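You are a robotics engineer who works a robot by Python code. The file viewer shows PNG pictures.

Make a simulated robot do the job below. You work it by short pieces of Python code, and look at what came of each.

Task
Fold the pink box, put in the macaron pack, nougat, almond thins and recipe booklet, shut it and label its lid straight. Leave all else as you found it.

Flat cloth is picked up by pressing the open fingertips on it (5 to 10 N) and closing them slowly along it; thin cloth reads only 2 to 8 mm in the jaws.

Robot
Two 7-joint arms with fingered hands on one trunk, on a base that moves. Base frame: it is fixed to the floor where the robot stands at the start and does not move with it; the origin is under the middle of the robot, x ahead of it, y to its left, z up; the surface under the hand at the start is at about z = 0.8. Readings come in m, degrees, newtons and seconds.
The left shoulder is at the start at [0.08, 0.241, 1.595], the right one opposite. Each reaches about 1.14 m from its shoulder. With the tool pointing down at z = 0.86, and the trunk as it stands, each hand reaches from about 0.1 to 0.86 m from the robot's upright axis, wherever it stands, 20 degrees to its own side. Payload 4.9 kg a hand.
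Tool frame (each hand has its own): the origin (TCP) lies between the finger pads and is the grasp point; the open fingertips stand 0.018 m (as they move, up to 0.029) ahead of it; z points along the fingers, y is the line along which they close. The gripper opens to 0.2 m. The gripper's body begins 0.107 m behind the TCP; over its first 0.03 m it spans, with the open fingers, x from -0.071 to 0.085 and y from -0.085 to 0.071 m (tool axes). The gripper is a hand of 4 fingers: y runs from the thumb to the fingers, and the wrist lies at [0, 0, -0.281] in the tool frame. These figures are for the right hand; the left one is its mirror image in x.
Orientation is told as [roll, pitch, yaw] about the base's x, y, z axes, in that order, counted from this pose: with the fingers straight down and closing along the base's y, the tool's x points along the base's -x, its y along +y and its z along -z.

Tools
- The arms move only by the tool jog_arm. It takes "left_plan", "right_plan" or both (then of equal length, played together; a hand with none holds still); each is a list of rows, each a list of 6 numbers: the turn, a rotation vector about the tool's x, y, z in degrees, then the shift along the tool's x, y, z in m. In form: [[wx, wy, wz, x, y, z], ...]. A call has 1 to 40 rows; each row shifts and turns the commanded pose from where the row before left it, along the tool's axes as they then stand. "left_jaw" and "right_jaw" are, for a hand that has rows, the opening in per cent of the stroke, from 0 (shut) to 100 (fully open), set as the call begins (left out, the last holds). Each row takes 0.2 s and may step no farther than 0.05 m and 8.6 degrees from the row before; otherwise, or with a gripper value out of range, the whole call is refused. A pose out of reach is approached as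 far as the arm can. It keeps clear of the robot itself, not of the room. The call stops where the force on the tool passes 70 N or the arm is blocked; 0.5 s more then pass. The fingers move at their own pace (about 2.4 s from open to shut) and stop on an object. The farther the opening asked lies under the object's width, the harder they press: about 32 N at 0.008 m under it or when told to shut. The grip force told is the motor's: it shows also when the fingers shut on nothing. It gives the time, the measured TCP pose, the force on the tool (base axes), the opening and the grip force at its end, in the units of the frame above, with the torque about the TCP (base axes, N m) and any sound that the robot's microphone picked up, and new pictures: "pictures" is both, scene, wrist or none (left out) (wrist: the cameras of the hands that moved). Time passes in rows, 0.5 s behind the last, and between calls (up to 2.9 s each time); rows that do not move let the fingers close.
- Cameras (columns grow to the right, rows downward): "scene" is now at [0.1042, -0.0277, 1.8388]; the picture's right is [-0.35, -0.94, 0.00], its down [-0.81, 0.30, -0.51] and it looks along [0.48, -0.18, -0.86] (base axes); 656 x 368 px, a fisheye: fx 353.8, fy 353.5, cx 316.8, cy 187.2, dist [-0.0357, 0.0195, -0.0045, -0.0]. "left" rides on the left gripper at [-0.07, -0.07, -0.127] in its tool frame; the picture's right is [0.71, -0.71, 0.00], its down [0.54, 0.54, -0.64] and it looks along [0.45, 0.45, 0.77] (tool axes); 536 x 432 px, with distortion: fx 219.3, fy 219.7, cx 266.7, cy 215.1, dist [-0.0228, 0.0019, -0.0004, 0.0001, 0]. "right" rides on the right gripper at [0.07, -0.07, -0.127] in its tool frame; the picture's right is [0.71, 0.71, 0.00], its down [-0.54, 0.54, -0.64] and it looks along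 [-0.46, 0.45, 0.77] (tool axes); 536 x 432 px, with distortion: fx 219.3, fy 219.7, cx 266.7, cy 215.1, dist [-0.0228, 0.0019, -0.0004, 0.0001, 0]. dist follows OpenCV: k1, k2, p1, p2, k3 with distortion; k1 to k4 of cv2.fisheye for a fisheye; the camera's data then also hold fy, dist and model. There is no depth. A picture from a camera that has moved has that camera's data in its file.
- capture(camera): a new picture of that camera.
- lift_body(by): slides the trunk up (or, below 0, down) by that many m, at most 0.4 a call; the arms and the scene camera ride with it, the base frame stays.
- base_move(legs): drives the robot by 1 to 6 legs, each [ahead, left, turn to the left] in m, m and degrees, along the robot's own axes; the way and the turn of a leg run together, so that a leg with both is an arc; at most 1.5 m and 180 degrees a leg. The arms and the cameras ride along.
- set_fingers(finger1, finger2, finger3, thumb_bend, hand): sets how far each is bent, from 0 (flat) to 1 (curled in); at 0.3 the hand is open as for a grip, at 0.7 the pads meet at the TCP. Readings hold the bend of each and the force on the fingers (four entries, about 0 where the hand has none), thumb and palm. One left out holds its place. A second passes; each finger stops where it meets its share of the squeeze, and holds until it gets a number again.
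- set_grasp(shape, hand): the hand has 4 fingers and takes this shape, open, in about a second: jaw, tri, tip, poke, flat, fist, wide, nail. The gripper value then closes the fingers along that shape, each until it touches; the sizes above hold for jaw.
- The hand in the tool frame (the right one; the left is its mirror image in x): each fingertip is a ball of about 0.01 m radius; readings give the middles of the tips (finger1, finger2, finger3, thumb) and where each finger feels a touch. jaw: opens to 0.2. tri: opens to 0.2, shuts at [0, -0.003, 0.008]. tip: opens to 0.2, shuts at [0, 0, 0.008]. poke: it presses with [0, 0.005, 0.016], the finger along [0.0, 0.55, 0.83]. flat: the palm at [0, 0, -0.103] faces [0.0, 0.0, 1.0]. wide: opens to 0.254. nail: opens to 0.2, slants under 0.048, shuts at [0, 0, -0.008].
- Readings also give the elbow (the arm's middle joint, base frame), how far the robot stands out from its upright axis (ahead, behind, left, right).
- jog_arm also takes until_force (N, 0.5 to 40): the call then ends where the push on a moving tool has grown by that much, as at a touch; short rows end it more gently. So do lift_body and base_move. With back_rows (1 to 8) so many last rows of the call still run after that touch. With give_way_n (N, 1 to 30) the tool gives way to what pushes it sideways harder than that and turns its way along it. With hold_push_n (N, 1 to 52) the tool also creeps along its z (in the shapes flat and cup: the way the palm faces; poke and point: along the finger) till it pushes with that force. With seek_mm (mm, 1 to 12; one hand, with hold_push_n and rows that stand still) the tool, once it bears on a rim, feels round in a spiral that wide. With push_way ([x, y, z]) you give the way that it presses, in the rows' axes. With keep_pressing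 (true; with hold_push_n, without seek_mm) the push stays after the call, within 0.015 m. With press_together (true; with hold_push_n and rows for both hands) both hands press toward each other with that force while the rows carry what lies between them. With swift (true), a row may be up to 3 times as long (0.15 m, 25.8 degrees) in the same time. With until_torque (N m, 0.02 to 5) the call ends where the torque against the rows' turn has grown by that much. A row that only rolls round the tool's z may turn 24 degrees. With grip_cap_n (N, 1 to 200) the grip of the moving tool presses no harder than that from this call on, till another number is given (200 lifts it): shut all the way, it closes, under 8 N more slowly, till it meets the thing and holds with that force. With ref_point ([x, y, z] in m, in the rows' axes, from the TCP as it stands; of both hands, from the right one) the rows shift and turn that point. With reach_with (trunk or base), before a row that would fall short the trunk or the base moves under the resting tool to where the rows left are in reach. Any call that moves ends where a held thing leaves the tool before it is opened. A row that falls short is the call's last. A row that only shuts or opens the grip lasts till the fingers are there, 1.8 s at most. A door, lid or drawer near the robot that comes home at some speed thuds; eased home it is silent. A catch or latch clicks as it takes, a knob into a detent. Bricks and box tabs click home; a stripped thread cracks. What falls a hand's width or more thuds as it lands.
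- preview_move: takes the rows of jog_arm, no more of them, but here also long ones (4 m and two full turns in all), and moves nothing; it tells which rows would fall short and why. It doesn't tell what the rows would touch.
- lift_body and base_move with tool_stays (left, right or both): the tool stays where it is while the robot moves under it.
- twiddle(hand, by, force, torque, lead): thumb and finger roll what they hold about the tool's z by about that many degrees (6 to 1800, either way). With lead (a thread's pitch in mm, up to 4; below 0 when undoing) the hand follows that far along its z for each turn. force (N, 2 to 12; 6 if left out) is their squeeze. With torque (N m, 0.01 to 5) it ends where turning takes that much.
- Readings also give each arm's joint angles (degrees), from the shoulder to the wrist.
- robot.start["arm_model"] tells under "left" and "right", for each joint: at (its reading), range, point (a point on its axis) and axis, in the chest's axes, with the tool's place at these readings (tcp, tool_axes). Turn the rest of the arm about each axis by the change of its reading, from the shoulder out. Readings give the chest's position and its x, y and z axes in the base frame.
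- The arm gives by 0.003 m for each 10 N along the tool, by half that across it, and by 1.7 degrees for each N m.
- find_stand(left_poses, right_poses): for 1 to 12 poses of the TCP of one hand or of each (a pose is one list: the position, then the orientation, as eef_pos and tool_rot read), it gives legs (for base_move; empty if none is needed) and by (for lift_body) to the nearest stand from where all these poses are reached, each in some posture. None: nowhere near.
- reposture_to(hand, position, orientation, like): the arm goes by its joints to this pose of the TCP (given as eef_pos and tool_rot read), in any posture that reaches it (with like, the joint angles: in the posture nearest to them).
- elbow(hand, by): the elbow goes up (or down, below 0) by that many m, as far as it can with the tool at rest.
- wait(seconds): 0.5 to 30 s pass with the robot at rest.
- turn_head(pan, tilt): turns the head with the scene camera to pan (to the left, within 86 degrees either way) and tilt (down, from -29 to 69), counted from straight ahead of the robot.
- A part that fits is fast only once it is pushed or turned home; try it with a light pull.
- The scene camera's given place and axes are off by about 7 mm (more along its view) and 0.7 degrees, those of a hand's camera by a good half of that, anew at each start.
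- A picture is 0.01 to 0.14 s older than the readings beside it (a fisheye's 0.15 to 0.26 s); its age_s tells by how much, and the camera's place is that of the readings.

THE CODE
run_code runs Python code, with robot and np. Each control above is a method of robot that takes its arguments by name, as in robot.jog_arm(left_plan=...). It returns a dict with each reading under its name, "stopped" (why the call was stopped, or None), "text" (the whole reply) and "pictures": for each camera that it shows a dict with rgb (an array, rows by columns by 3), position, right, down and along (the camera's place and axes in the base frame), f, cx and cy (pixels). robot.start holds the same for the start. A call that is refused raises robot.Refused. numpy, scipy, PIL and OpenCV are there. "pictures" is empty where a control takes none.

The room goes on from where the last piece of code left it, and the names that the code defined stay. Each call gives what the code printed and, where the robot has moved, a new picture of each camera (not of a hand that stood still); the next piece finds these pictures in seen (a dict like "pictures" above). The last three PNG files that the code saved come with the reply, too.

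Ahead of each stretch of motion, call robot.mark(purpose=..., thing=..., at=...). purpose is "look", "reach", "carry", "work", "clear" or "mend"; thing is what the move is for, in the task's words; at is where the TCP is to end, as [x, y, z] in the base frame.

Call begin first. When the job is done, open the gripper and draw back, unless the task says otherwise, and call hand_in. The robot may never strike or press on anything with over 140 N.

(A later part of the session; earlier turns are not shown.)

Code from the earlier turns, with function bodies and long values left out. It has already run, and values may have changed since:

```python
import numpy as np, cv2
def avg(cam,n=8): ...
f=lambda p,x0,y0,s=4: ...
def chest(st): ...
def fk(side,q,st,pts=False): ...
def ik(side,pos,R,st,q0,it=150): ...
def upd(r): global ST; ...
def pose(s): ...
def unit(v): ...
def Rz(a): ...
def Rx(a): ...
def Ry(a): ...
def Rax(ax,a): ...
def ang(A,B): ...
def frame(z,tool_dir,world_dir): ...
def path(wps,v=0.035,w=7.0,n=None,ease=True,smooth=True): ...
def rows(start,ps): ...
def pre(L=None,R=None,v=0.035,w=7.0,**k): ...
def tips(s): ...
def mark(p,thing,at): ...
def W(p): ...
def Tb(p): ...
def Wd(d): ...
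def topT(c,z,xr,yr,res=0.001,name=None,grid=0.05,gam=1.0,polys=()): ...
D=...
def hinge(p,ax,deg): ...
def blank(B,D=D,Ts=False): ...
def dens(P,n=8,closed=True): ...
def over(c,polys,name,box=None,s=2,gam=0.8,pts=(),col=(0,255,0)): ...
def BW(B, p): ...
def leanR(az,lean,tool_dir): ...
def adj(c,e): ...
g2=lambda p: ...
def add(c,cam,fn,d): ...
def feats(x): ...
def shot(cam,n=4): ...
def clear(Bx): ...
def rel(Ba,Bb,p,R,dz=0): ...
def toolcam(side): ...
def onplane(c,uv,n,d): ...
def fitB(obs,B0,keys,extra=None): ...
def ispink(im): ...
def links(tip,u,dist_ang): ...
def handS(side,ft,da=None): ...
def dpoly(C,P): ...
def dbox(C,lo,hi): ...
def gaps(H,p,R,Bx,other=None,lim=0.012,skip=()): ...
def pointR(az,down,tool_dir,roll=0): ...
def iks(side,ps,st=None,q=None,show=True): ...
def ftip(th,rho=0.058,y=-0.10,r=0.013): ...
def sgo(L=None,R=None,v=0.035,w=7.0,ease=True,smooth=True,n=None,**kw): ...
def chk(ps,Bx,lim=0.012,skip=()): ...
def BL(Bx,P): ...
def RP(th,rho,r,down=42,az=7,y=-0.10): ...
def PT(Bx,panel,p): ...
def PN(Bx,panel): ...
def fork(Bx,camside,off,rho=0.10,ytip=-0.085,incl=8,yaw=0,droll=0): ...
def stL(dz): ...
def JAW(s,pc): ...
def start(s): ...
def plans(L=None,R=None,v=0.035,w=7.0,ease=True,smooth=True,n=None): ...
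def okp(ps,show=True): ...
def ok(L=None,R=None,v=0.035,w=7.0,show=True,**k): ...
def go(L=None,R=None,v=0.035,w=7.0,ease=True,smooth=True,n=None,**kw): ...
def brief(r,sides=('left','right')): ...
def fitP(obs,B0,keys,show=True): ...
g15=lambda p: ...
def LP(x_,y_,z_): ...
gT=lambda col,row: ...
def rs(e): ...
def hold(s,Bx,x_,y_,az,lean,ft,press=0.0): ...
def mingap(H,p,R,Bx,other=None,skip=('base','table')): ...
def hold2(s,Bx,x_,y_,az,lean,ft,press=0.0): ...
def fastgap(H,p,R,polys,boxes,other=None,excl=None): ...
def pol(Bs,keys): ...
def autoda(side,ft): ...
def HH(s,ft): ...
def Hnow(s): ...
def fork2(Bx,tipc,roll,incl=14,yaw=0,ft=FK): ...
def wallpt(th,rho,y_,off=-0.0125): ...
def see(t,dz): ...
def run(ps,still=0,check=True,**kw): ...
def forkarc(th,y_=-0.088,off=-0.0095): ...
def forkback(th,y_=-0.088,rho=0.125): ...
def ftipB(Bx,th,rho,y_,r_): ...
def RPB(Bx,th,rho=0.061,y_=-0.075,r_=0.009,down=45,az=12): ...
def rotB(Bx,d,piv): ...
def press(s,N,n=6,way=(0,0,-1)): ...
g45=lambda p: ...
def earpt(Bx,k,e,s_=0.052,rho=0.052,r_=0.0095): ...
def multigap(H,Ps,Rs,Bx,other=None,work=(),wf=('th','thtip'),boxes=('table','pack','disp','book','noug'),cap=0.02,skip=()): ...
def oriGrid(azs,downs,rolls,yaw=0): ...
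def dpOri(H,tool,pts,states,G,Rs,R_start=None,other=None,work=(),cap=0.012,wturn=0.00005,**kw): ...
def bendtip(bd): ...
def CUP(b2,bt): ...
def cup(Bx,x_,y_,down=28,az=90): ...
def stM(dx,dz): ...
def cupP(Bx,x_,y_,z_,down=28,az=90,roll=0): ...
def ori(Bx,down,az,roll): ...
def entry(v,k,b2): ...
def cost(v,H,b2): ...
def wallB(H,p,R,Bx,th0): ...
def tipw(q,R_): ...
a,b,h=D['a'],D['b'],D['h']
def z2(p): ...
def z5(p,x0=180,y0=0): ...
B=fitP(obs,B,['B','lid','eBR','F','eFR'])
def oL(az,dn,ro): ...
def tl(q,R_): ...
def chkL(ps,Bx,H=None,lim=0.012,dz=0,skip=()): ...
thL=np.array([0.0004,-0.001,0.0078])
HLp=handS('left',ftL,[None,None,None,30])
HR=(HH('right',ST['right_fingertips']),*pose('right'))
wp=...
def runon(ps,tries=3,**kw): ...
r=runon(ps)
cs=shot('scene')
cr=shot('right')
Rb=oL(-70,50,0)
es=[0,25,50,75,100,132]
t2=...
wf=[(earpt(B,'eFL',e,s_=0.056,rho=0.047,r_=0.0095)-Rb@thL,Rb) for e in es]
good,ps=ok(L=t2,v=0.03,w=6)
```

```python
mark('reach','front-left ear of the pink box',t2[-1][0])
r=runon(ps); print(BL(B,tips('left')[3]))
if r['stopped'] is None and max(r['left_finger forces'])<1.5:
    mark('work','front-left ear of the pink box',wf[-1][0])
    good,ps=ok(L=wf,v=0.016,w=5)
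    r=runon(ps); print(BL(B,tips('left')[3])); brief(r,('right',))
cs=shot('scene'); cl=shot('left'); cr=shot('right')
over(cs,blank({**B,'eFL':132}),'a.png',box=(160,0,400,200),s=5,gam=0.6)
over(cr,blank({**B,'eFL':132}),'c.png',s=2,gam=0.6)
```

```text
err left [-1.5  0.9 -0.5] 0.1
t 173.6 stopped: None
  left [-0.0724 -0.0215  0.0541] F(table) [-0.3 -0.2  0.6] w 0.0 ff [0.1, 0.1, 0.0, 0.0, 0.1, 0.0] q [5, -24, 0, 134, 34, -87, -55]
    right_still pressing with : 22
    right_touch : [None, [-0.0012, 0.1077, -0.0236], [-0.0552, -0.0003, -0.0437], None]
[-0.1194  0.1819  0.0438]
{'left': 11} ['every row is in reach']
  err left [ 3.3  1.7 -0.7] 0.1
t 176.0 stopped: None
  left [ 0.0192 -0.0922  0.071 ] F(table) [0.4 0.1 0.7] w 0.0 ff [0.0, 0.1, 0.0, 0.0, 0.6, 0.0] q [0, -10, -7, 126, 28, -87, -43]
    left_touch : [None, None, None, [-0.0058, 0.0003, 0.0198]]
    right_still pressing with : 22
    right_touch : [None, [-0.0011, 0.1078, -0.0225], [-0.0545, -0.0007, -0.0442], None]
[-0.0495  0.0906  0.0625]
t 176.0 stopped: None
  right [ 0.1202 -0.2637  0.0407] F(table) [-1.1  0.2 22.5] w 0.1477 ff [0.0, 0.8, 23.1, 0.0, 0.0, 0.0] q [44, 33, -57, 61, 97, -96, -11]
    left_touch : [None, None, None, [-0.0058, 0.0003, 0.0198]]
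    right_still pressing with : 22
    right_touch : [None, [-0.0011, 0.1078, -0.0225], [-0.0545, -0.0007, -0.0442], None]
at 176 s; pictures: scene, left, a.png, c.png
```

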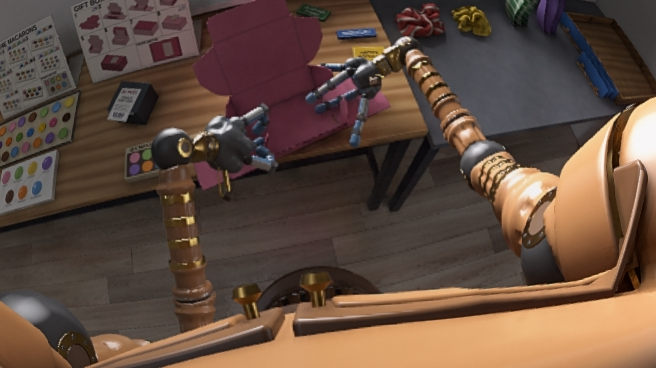

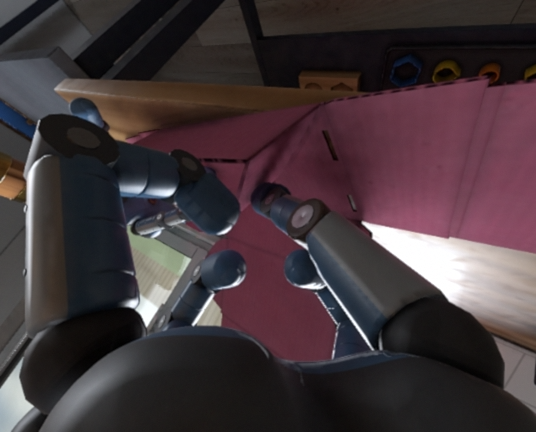

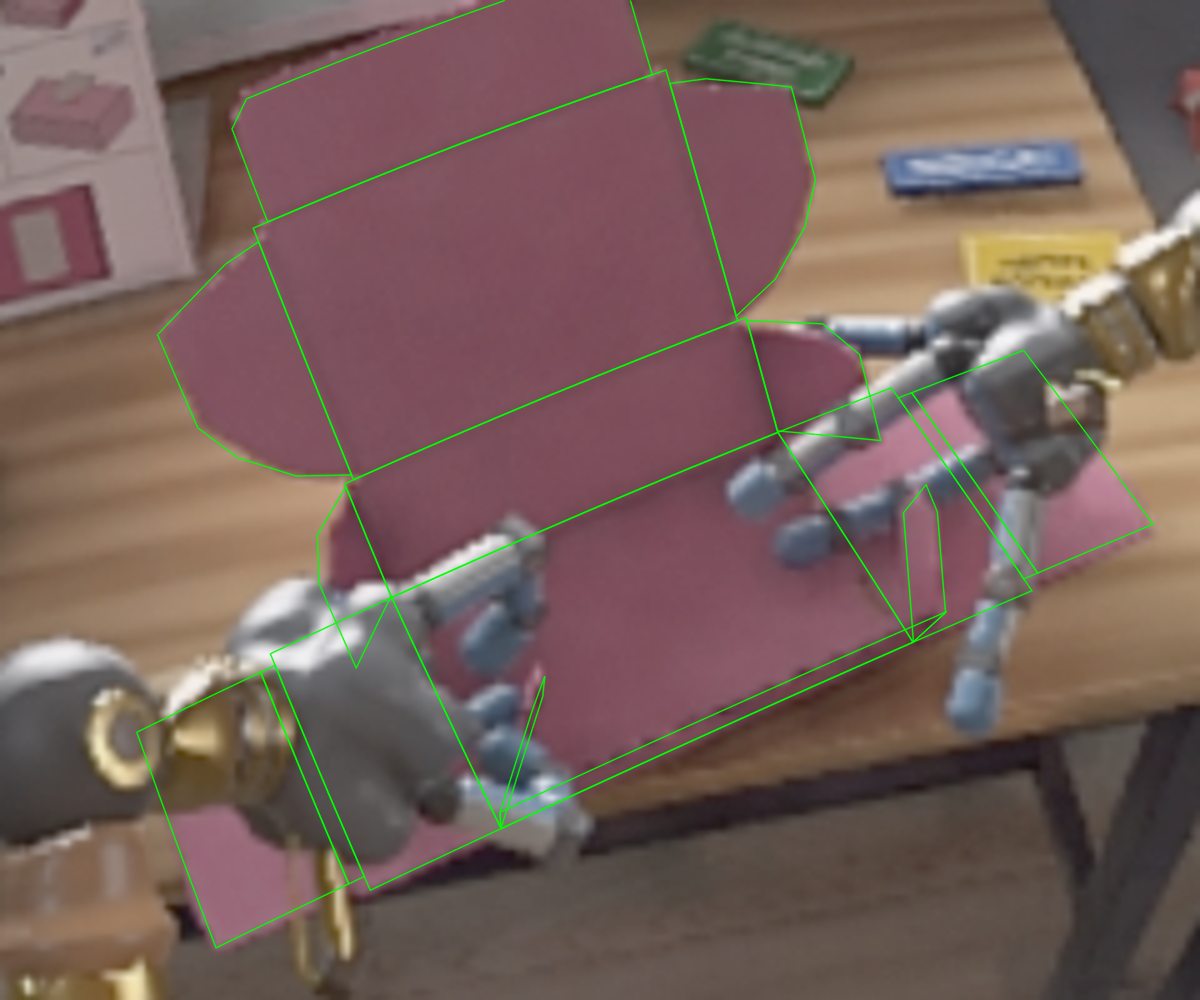

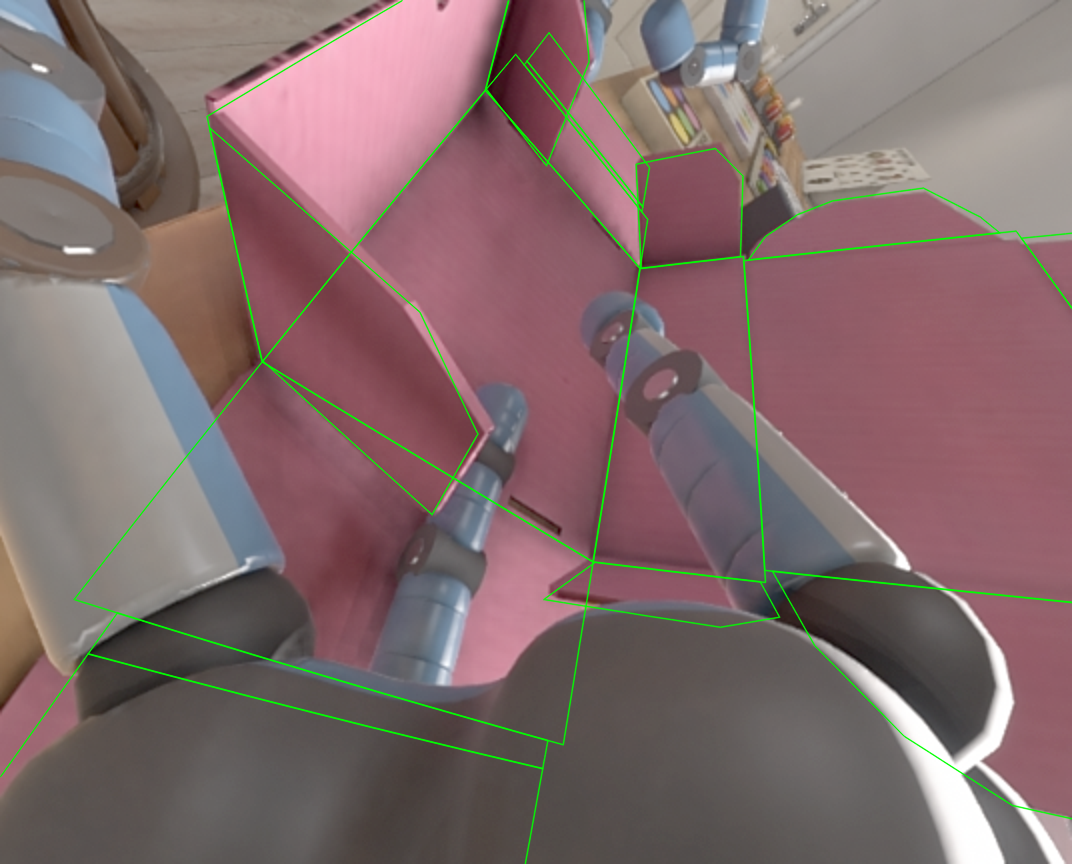

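```python
B.update(eFL=66,eBL=64)
def flappt(Bx,sd,o,i,x_,s_,r_=0.0105):
    sg=1 if sd=='L' else -1
    return PT({**Bx,'o'+sd:o,'i'+sd:i},'i'+sd,[x_,sg*(D['b']+s_),-r_])
G,Rs=oriGrid([-90,-75,-60,-45,-30],[22,30,38,46,54,62,70],[-45,-30,-15,0,15,30,45],yaw=B['yaw'])
seq=[(0,0,-0.06,0.19,0.017),(0,0,-0.052,0.146,0.017),(0,0,-0.052,0.146,0.011),(15,0,-0.05,0.146,0.0105),(30,0,-0.048,0.145,0.0105),(50,0,-0.044,0.143,0.0105),(70,0,-0.04,0.14,0.0105),(90,0,-0.036,0.138,0.0105),(90,30,-0.034,0.138,0.0105),(90,60,-0.032,0.138,0.0105),(90,90,-0.03,0.138,0.0105),(90,110,-0.03,0.138,0.0105)]
pts=[flappt(B,'L',*s) for s in seq]
sts=[{**B,'oL':s[0],'iL':s[1],**({'F':90,'B':90,'eFL':90,'eBL':90} if s[0]>=90 else {})} for s in seq]
wl=dpOri(HLp,thL,pts,sts,G,Rs,pose('left')[1],HR,work=('iL',),wturn=0.00008,cap=0.012)
q=None
for k,(p,R) in enumerate(wl):
    print(Tb(p).round(3),end=' '); q=iks('left',path([wl[k-1] if k else pose('left'),(p,R)],0.02,5),q=q)
```

```text
[((-45, 22, 15), 20), ((-45, 22, 15), 14), ((-45, 22, 15), 11), ((-45, 22, 15), 12), ((-45, 22, 15), 14), ((-45, 22, 15), 16), ((-45, 22, 15), 16), ((-45, 30, 15), 14), ((-45, 38, 15), 16), ((-45, 46, 15), 15), ((-45, 54, 15), 13), ((-45, 62, 15), 12)]
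[-0.05   0.117 -0.009] left ik [ 10. -32.  15. 113.  76. -53. -99.] err 0.0
[-0.031  0.077 -0.009] left ik [ 10. -32.   9. 114.  72. -48. -96.] err 0.0001
[-0.031  0.077 -0.003] left ik [ 10. -32.   9. 115.  72. -49. -95.] err 0.0
[-0.029  0.075  0.035] left ik [ 10. -33.   9. 120.  68. -51. -89.] err 0.0002
[-0.024  0.063  0.071] left ik [ 10. -33.   7. 126.  63. -52. -82.] err 0.0001
[-0.012  0.034  0.111] left ik [ 10. -33.   3. 131.  55. -52. -74.] err 0.0001
[ 0.003 -0.006  0.136] left ik [ 11. -31.  -4. 134.  46. -51. -66.] err 0.0002
[ 0.019 -0.051  0.147] left ik [ 13. -26. -15. 137.  25. -60. -50.] err 0.0
[ 0.029 -0.08   0.145] left ik [ 13. -19. -22. 136.  13. -70. -39.] err 0.0
[ 0.038 -0.105  0.129] left ik [ 12. -13. -28. 133.   6. -79. -31.] err 0.0
[ 0.045 -0.119  0.103] left ik [ 10.  -7. -31. 128.   3. -87. -25.] err 0.0
[ 0.046 -0.12   0.083] left ik [  9.  -1. -33. 123.   3. -94. -21.] err 0.0002
at 176 s; pictures: none, as the robot has not moved
```

```python
Rc=oL(-48,25,14)
t3=[tl([-0.046,0.125,0.068],Rb),tl([-0.055,0.19,0.07],oL(-64,46,4)),tl([-0.078,0.28,0.042],oL(-52,31,11)),tl([-0.085,0.308,0.0],Rc),tl([-0.075,0.297,-0.018],Rc),tl([-0.053,0.267,-0.018],Rc)]
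good,ps=ok(L=t3,v=0.028,w=6); chkL(ps,B,lim=0.014)
for p,R in ps['left'][-6:]: print(BL(B,p+R@thL).round(3))
```

```text
{'left': 13} ['every row is in reach']
0 {'eFL:th': -10}
1 {'eFL:th': -9, 'eFL:thtip': 6}
2 {'eFL:th': 0, 'eFL:thtip': -8}
10 {'iL:thtip': 9}
11 {'iL:th': 6, 'iL:thtip': 5}
12 {'iL:th': 6, 'iL:thtip': 5}
[-0.077  0.278  0.043]
[-0.082  0.297  0.025]
[-0.085  0.308  0.001]
[-0.074  0.296 -0.018]
[-0.061  0.278 -0.018]
[-0.053  0.267 -0.018]
at 176 s; pictures: scene
```

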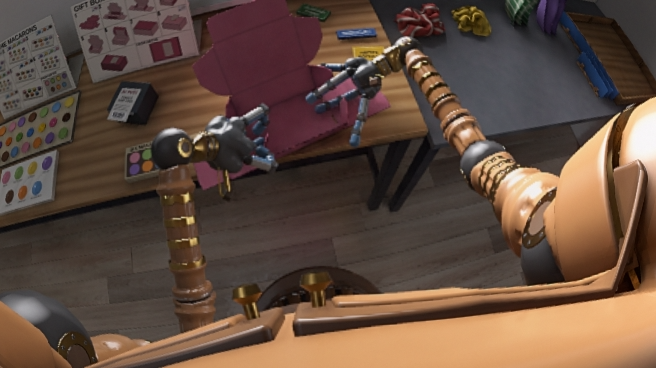

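```python
mark('reach','left side flap of the pink box',t3[-1][0])
r=runon(ps); print(BL(B,tips('left')[3])); brief(r,('right',))
cs=shot('scene'); cl=shot('left'); cr=shot('right')
over(cs,blank(B),'a.png',box=(130,20,370,220),s=5,gam=0.6)
over(cl,blank(B),'b.png',s=2,gam=0.6)
over(cr,blank(B),'c.png',s=2,gam=0.6)
```

```text
err left [ 1.4 -0.5 -0.9] 0.4
t 179.0 stopped: None
  left [-0.0304  0.0759 -0.0108] F(table) [-0.2  0.9  0. ] w 0.0 ff [0.1, 0.1, 0.0, 0.0, 0.0, 0.1] q [10, -31, 10, 115, 69, -54, -92]
    right_still pressing with : 22
    right_touch : [None, [-0.0006, 0.108, -0.0225], [-0.0552, -0.0001, -0.0444], None]
[-0.0523  0.2645 -0.0184]
t 179.0 stopped: None
  right [ 0.1202 -0.2637  0.0407] F(table) [-1.1 -1.5 22.8] w 0.1477 ff [0.0, 0.8, 22.7, 0.0, 0.0, 0.0] q [44, 33, -57, 61, 97, -96, -11]
    right_still pressing with : 22
    right_touch : [None, [-0.0006, 0.108, -0.0225], [-0.0552, -0.0001, -0.0444], None]
at 179 s; pictures: scene, left, a.png, b.png, c.png
```

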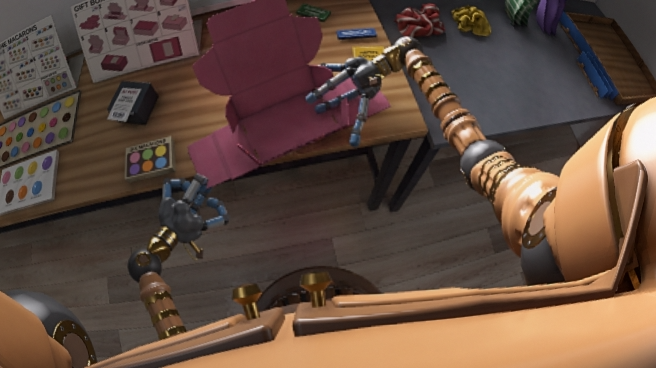

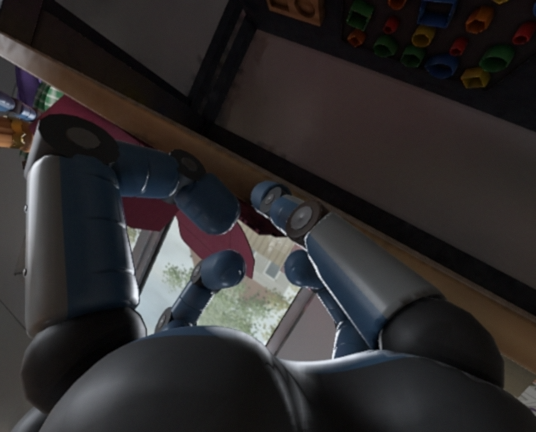

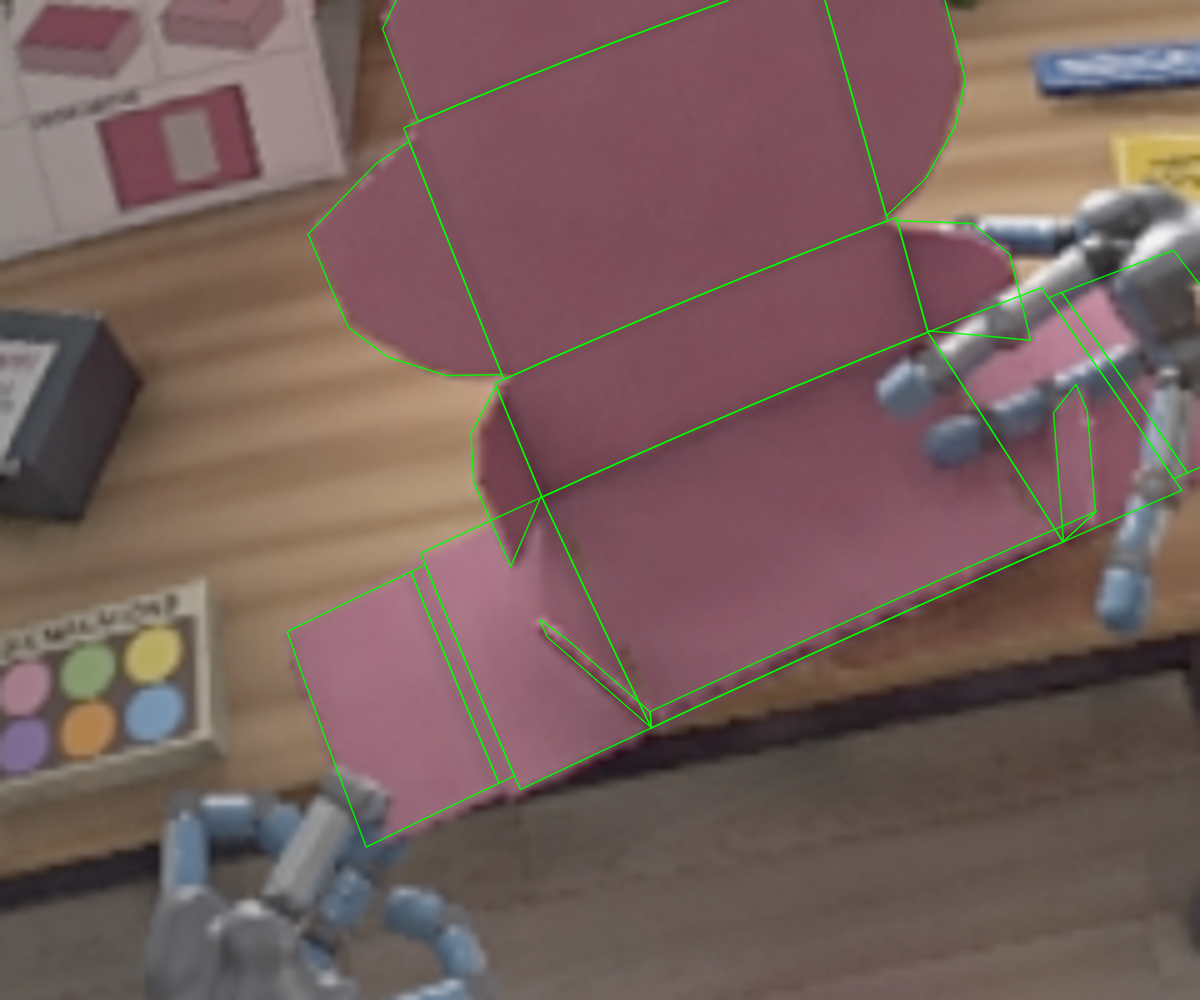

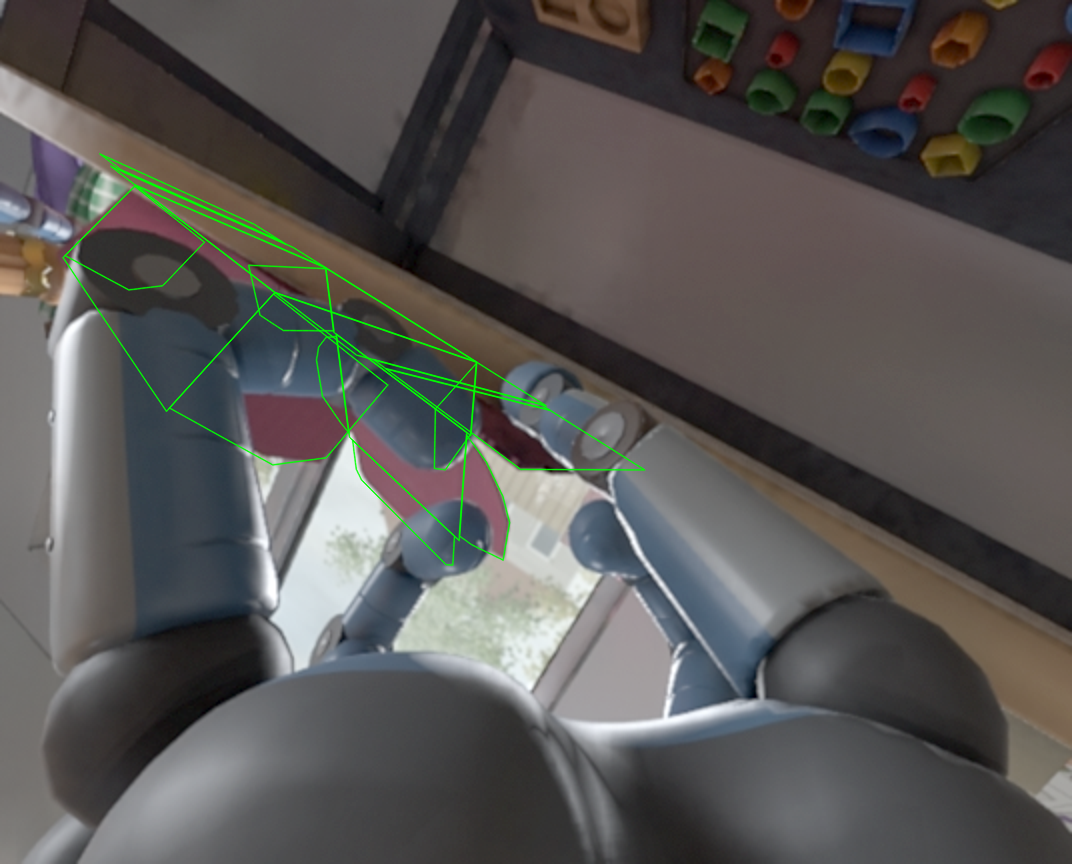

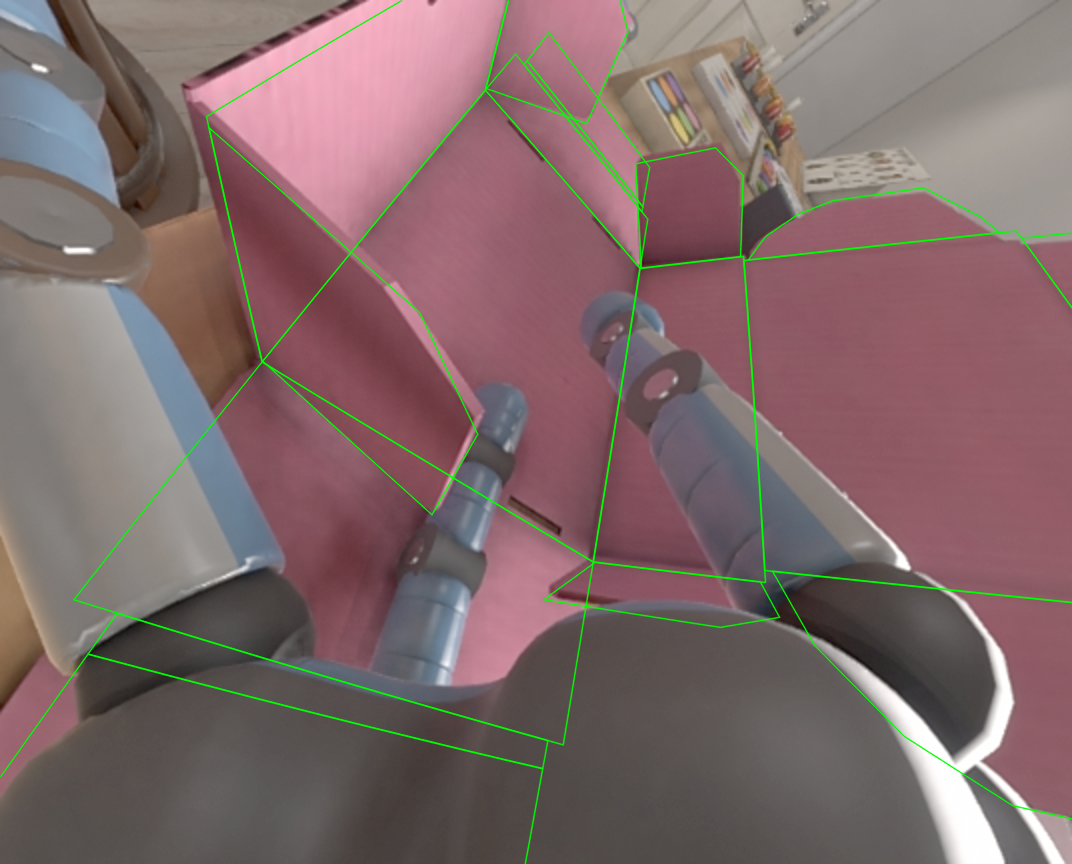

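```python
B['F']=66.5
def fl(o,i,x_,s_,R_,r_=0.0105): return (flappt(B,'L',o,i,x_,s_,r_)-R_@thL,R_)
w1=[fl(2,0,-0.052,0.142,Rc),fl(18,0,-0.05,0.141,oL(-47,24,14)),fl(36,0,-0.047,0.140,oL(-46,23,15))]
good,ps=ok(L=w1,v=0.014,w=5)
mark('work','left side flap of the pink box',w1[-1][0])
r=runon(ps); print(BL(B,tips('left')[3])); brief(r,('right',))
cs=shot('scene'); cl=shot('left'); cr=shot('right'); Bx={**B,'oL':36}
over(cs,blank(Bx),'a.png',box=(130,20,370,220),s=5,gam=0.6)
over(cl,blank(Bx),'b.png',s=2,gam=0.6)
over(cr,blank(Bx),'c.png',s=2,gam=0.6)
```

```text
{'left': 9} ['every row is in reach']
  err left [-2.1  0.2  0.8] 0.3
t 181.3 stopped: None
  left [-0.0217  0.0526  0.0824] F(table) [-0.6  1.  -0.8] w 0.0 ff [0.0, 0.0, 0.0, 0.0, 1.4, 0.1] q [10, -33, 6, 128, 60, -53, -79]
    left_touch : [None, None, None, [-0.0012, 0.008, 0.008]]
    right_still pressing with : 22
    right_touch : [None, [-0.0009, 0.1079, -0.0281], [-0.055, 0.0007, -0.0436], None]
[-0.0495  0.2398  0.075 ]
t 181.3 stopped: None
  right [ 0.1207 -0.2639  0.0408] F(table) [-0.7 -0.8 22.2] w 0.1477 ff [0.0, 3.0, 22.7, 0.0, 0.0, 0.1] q [44, 33, -57, 61, 97, -96, -11]
    left_touch : [None, None, None, [-0.0012, 0.008, 0.008]]
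    right_still pressing with : 22
    right_touch : [None, [-0.0009, 0.1079, -0.0281], [-0.055, 0.0007, -0.0436], None]
at 181 s; pictures: scene, left, a.png, b.png, c.png
```

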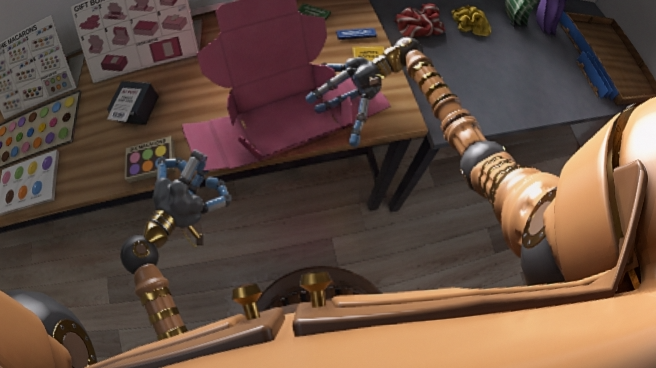

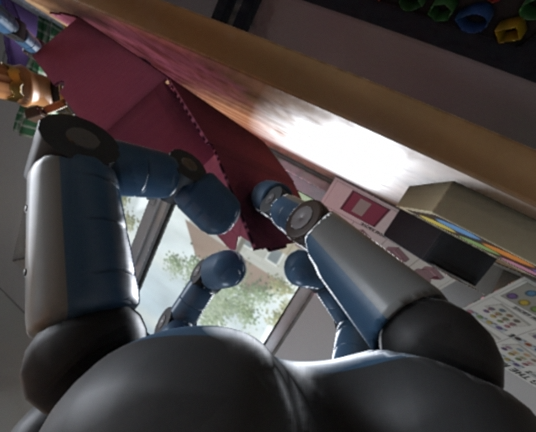

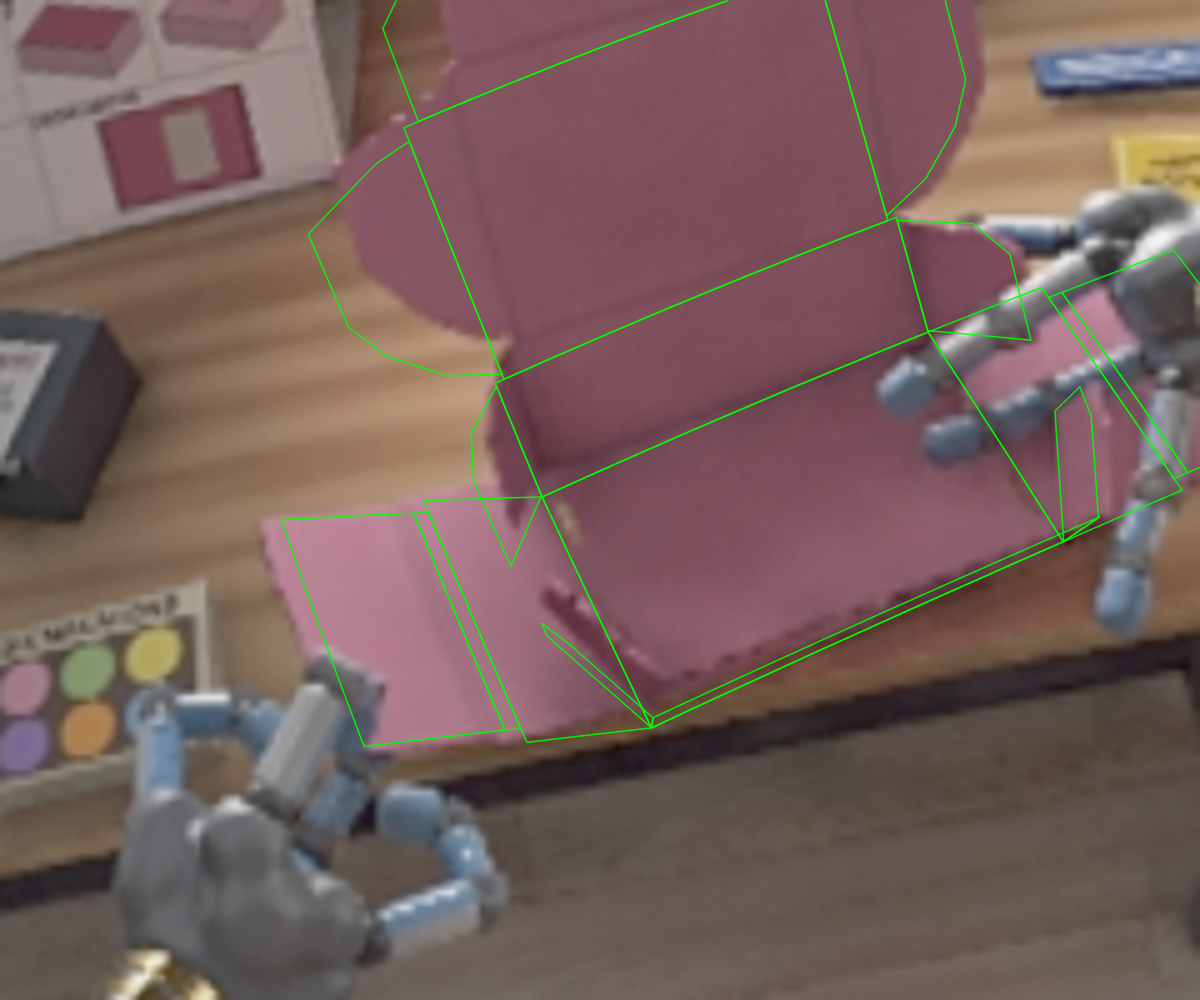

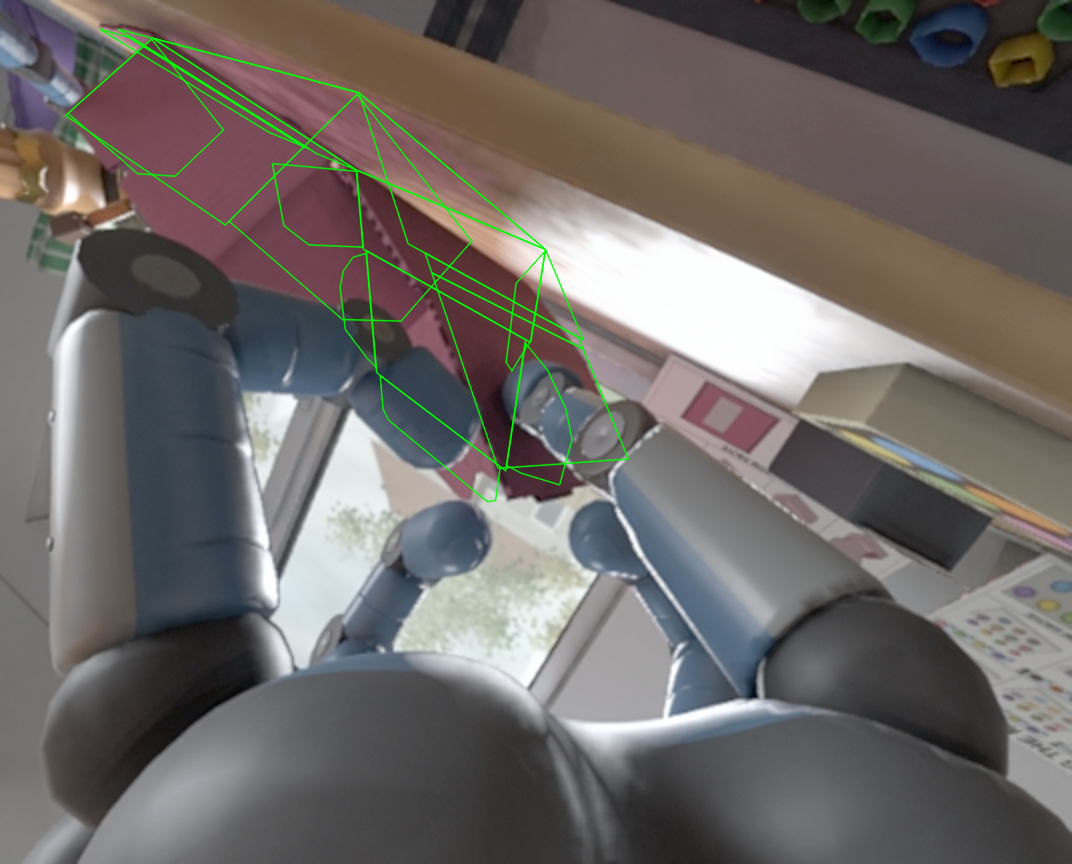

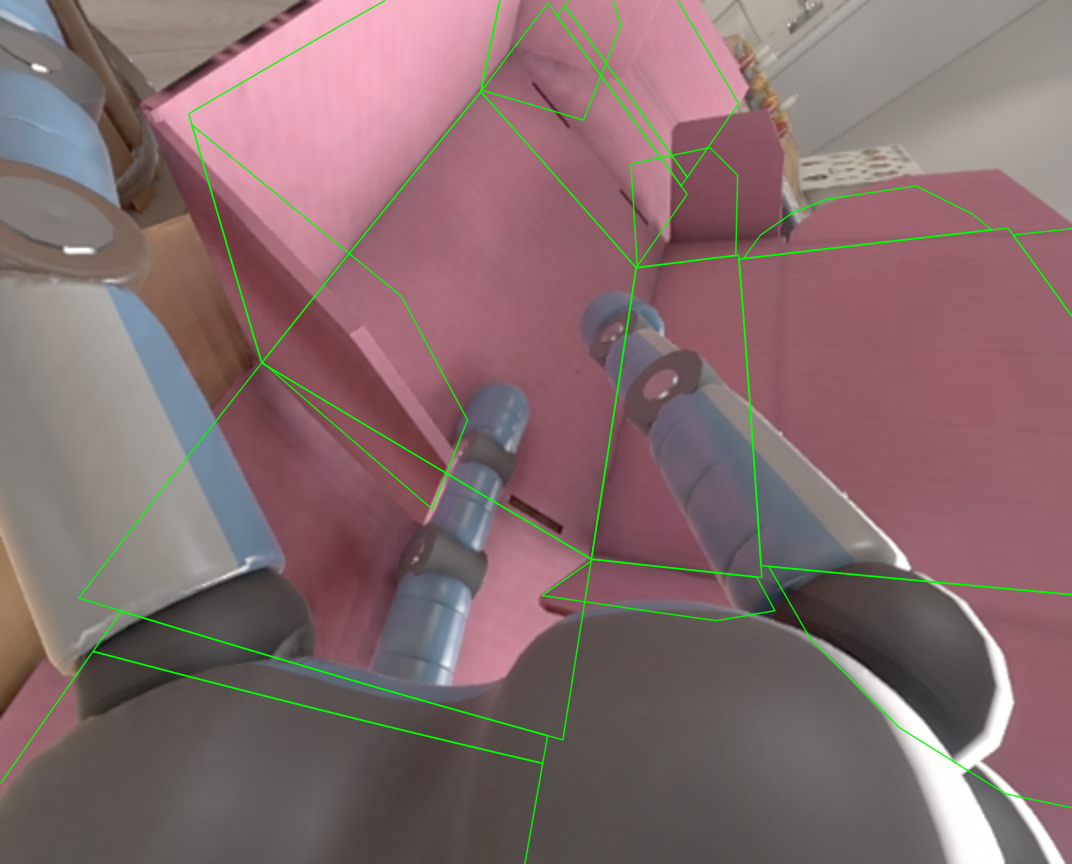

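```python
def lifted(Bx,t):
    o=dict(Bx); d=Rz(Bx['yaw'])@[0,-b*(1-np.cos(np.radians(t))),0]
    o.update(roll=t,z=Bx['z']+b*np.sin(np.radians(t)),x=Bx['x']+d[0],y=Bx['y']+d[1],oR=t); return o
for t,o_ in ((7,14),(9,10)):
    Bx=lifted({**B,'oL':o_},t)
    over(cr,blank(Bx),'b.png' if t==7 else 'c.png',s=2,gam=0.6)
over(cl,blank(lifted({**B,'oL':12},8)),'a.png',s=2,gam=0.6)
```

```text
at 181 s; pictures: b.png, c.png, a.png
```

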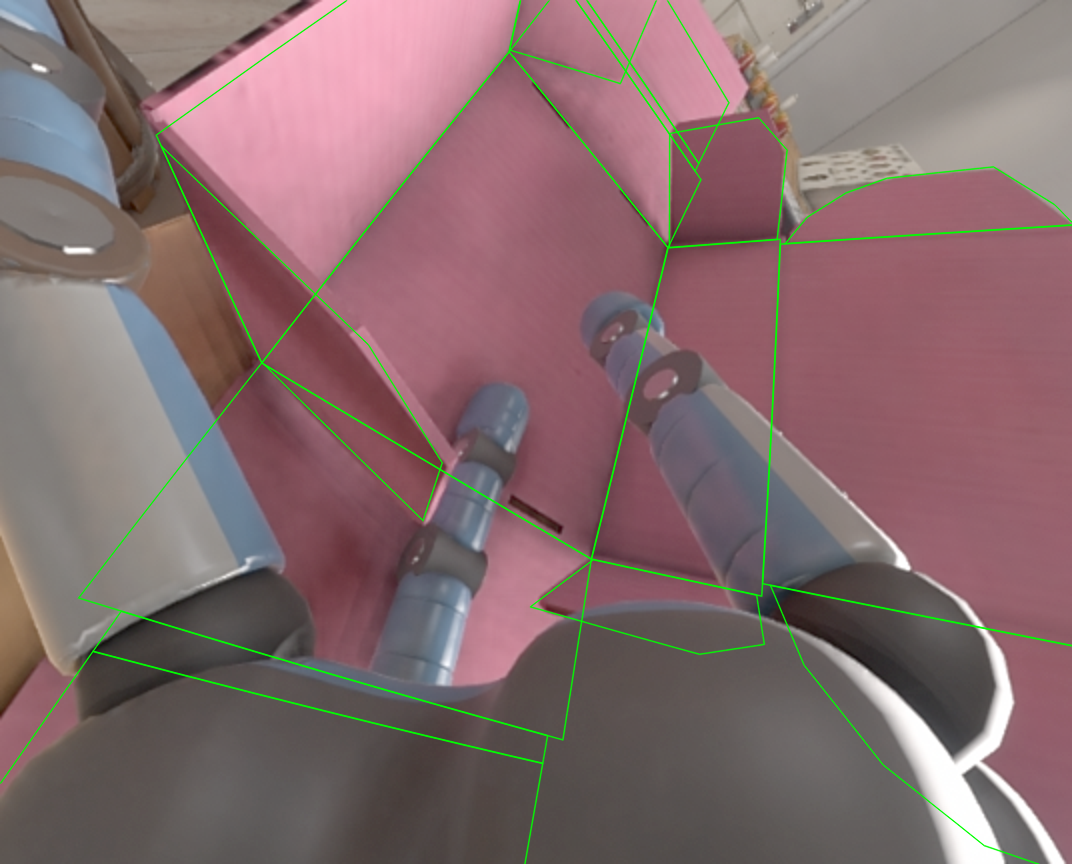

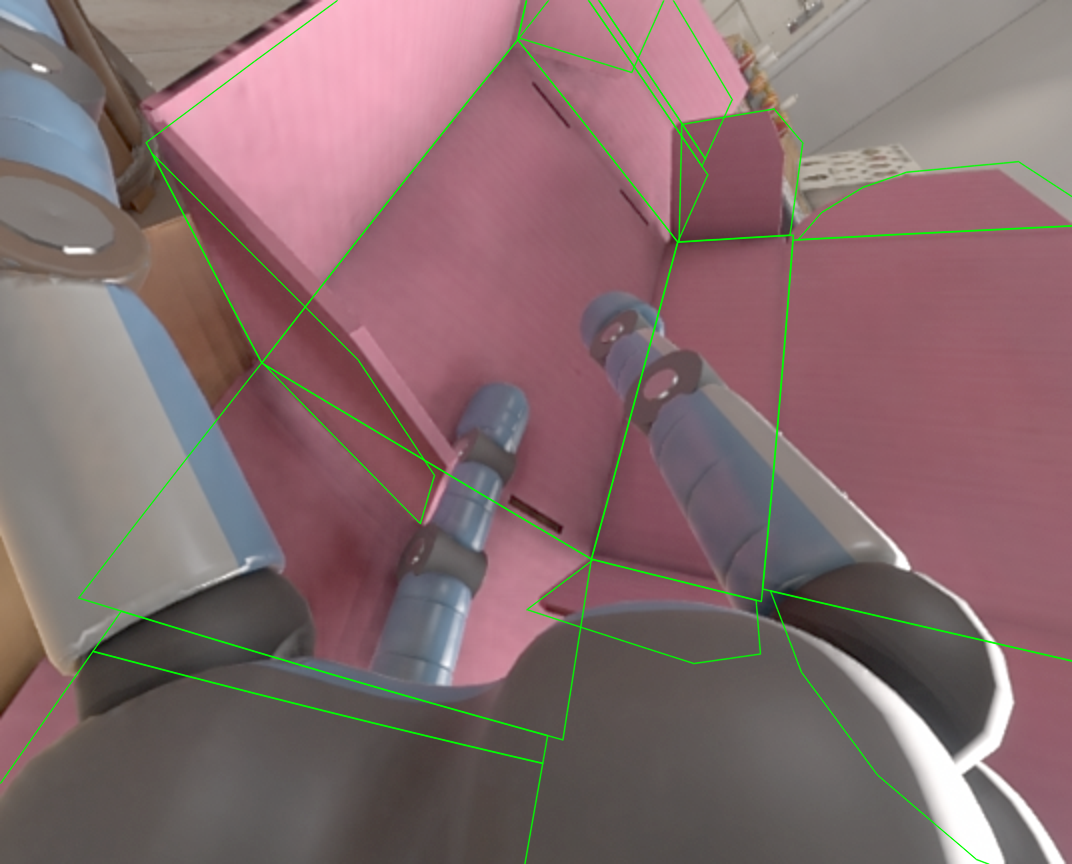

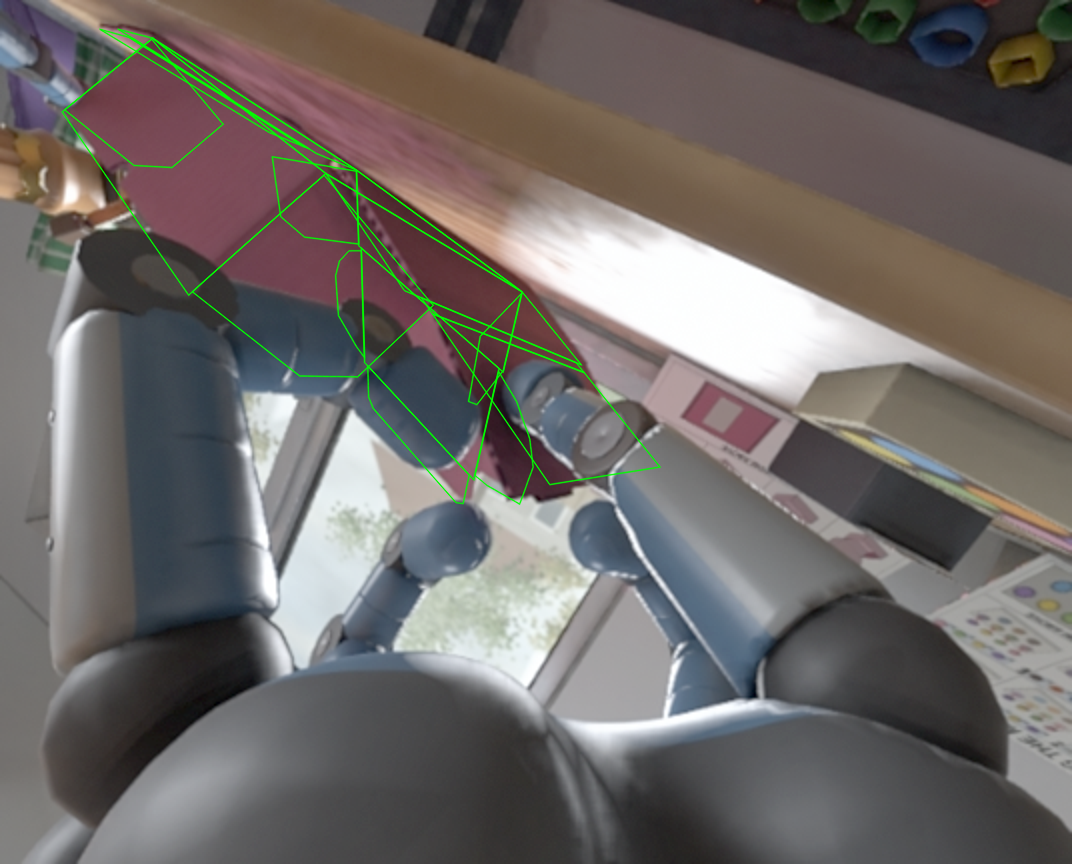

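```python
def fl2(t,o,i,x_,s_,R_,r_=0.0105): return (flappt(lifted(B,t),'L',o,i,x_,s_,r_)-R_@thL,R_)
w2=[fl2(7,36,0,-0.046,0.131,oL(-46,23,15)),fl2(6,52,0,-0.043,0.13,oL(-46,24,15)),fl2(4.5,68,0,-0.04,0.129,oL(-46,26,15))]
for (p,R),(t,o_) in zip(w2,((7,36),(6,52),(4.5,68))): print(BL(B,p+R@thL).round(3),gaps(HLp,p,R,lifted({**B,'oL':o_},t),HR,lim=0.012))
good,ps=ok(L=w2,v=0.014,w=5)
mark('work','left side flap of the pink box',w2[-1][0])
r=runon(ps); print(BL(B,tips('left')[3])); brief(r,('right',))
cs=shot('scene'); cl=shot('left'); cr=shot('right'); Bx=lifted({**B,'oL':68,'eFL':80,'eBL':80},4.5)
over(cs,blank(Bx),'a.png',box=(130,20,370,220),s=5,gam=0.6)
over(cl,blank(Bx),'b.png',s=2,gam=0.6)
over(cr,blank(Bx),'c.png',s=2,gam=0.6)
```

```text
[-0.046  0.222  0.111] {'iL:f2tip': 8, 'iL:th': 3, 'iL:thtip': -3}
[-0.043  0.198  0.13 ] {'iL:f2tip': 6, 'iL:th': 4, 'iL:thtip': -3}
[-0.04   0.169  0.139] {'iL:f2tip': 8, 'iL:th': 4, 'iL:thtip': -3}
{'left': 9} ['every row is in reach']
  err left [ 1.  -0.8  0.7] 0.3
t 183.3 stopped: None
  left [ 0.0064 -0.0158  0.1478] F(table) [-0.5  1.8 -0.3] w 0.0 ff [0.0, 0.0, 0.0, 0.0, 1.3, 0.0] q [7, -29, -3, 137, 38, -56, -58]
    left_touch : [None, None, None, [-0.0049, 0.0025, 0.0158]]
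    right_still pressing with : 22
    right_touch : [None, [-0.0006, 0.1075, -0.0284], [-0.0544, -0.0009, -0.0439], None]
[-0.0399  0.1686  0.1407]
t 183.3 stopped: None
  right [ 0.1205 -0.2639  0.0405] F(table) [-0.7 -0.8 21. ] w 0.1477 ff [0.1, 2.3, 22.1, 0.0, 0.0, 0.1] q [44, 33, -57, 61, 97, -96, -11]
    left_touch : [None, None, None, [-0.0049, 0.0025, 0.0158]]
    right_still pressing with : 22
    right_touch : [None, [-0.0006, 0.1075, -0.0284], [-0.0544, -0.0009, -0.0439], None]
at 183 s; pictures: scene, left, a.png, b.png, c.png
```

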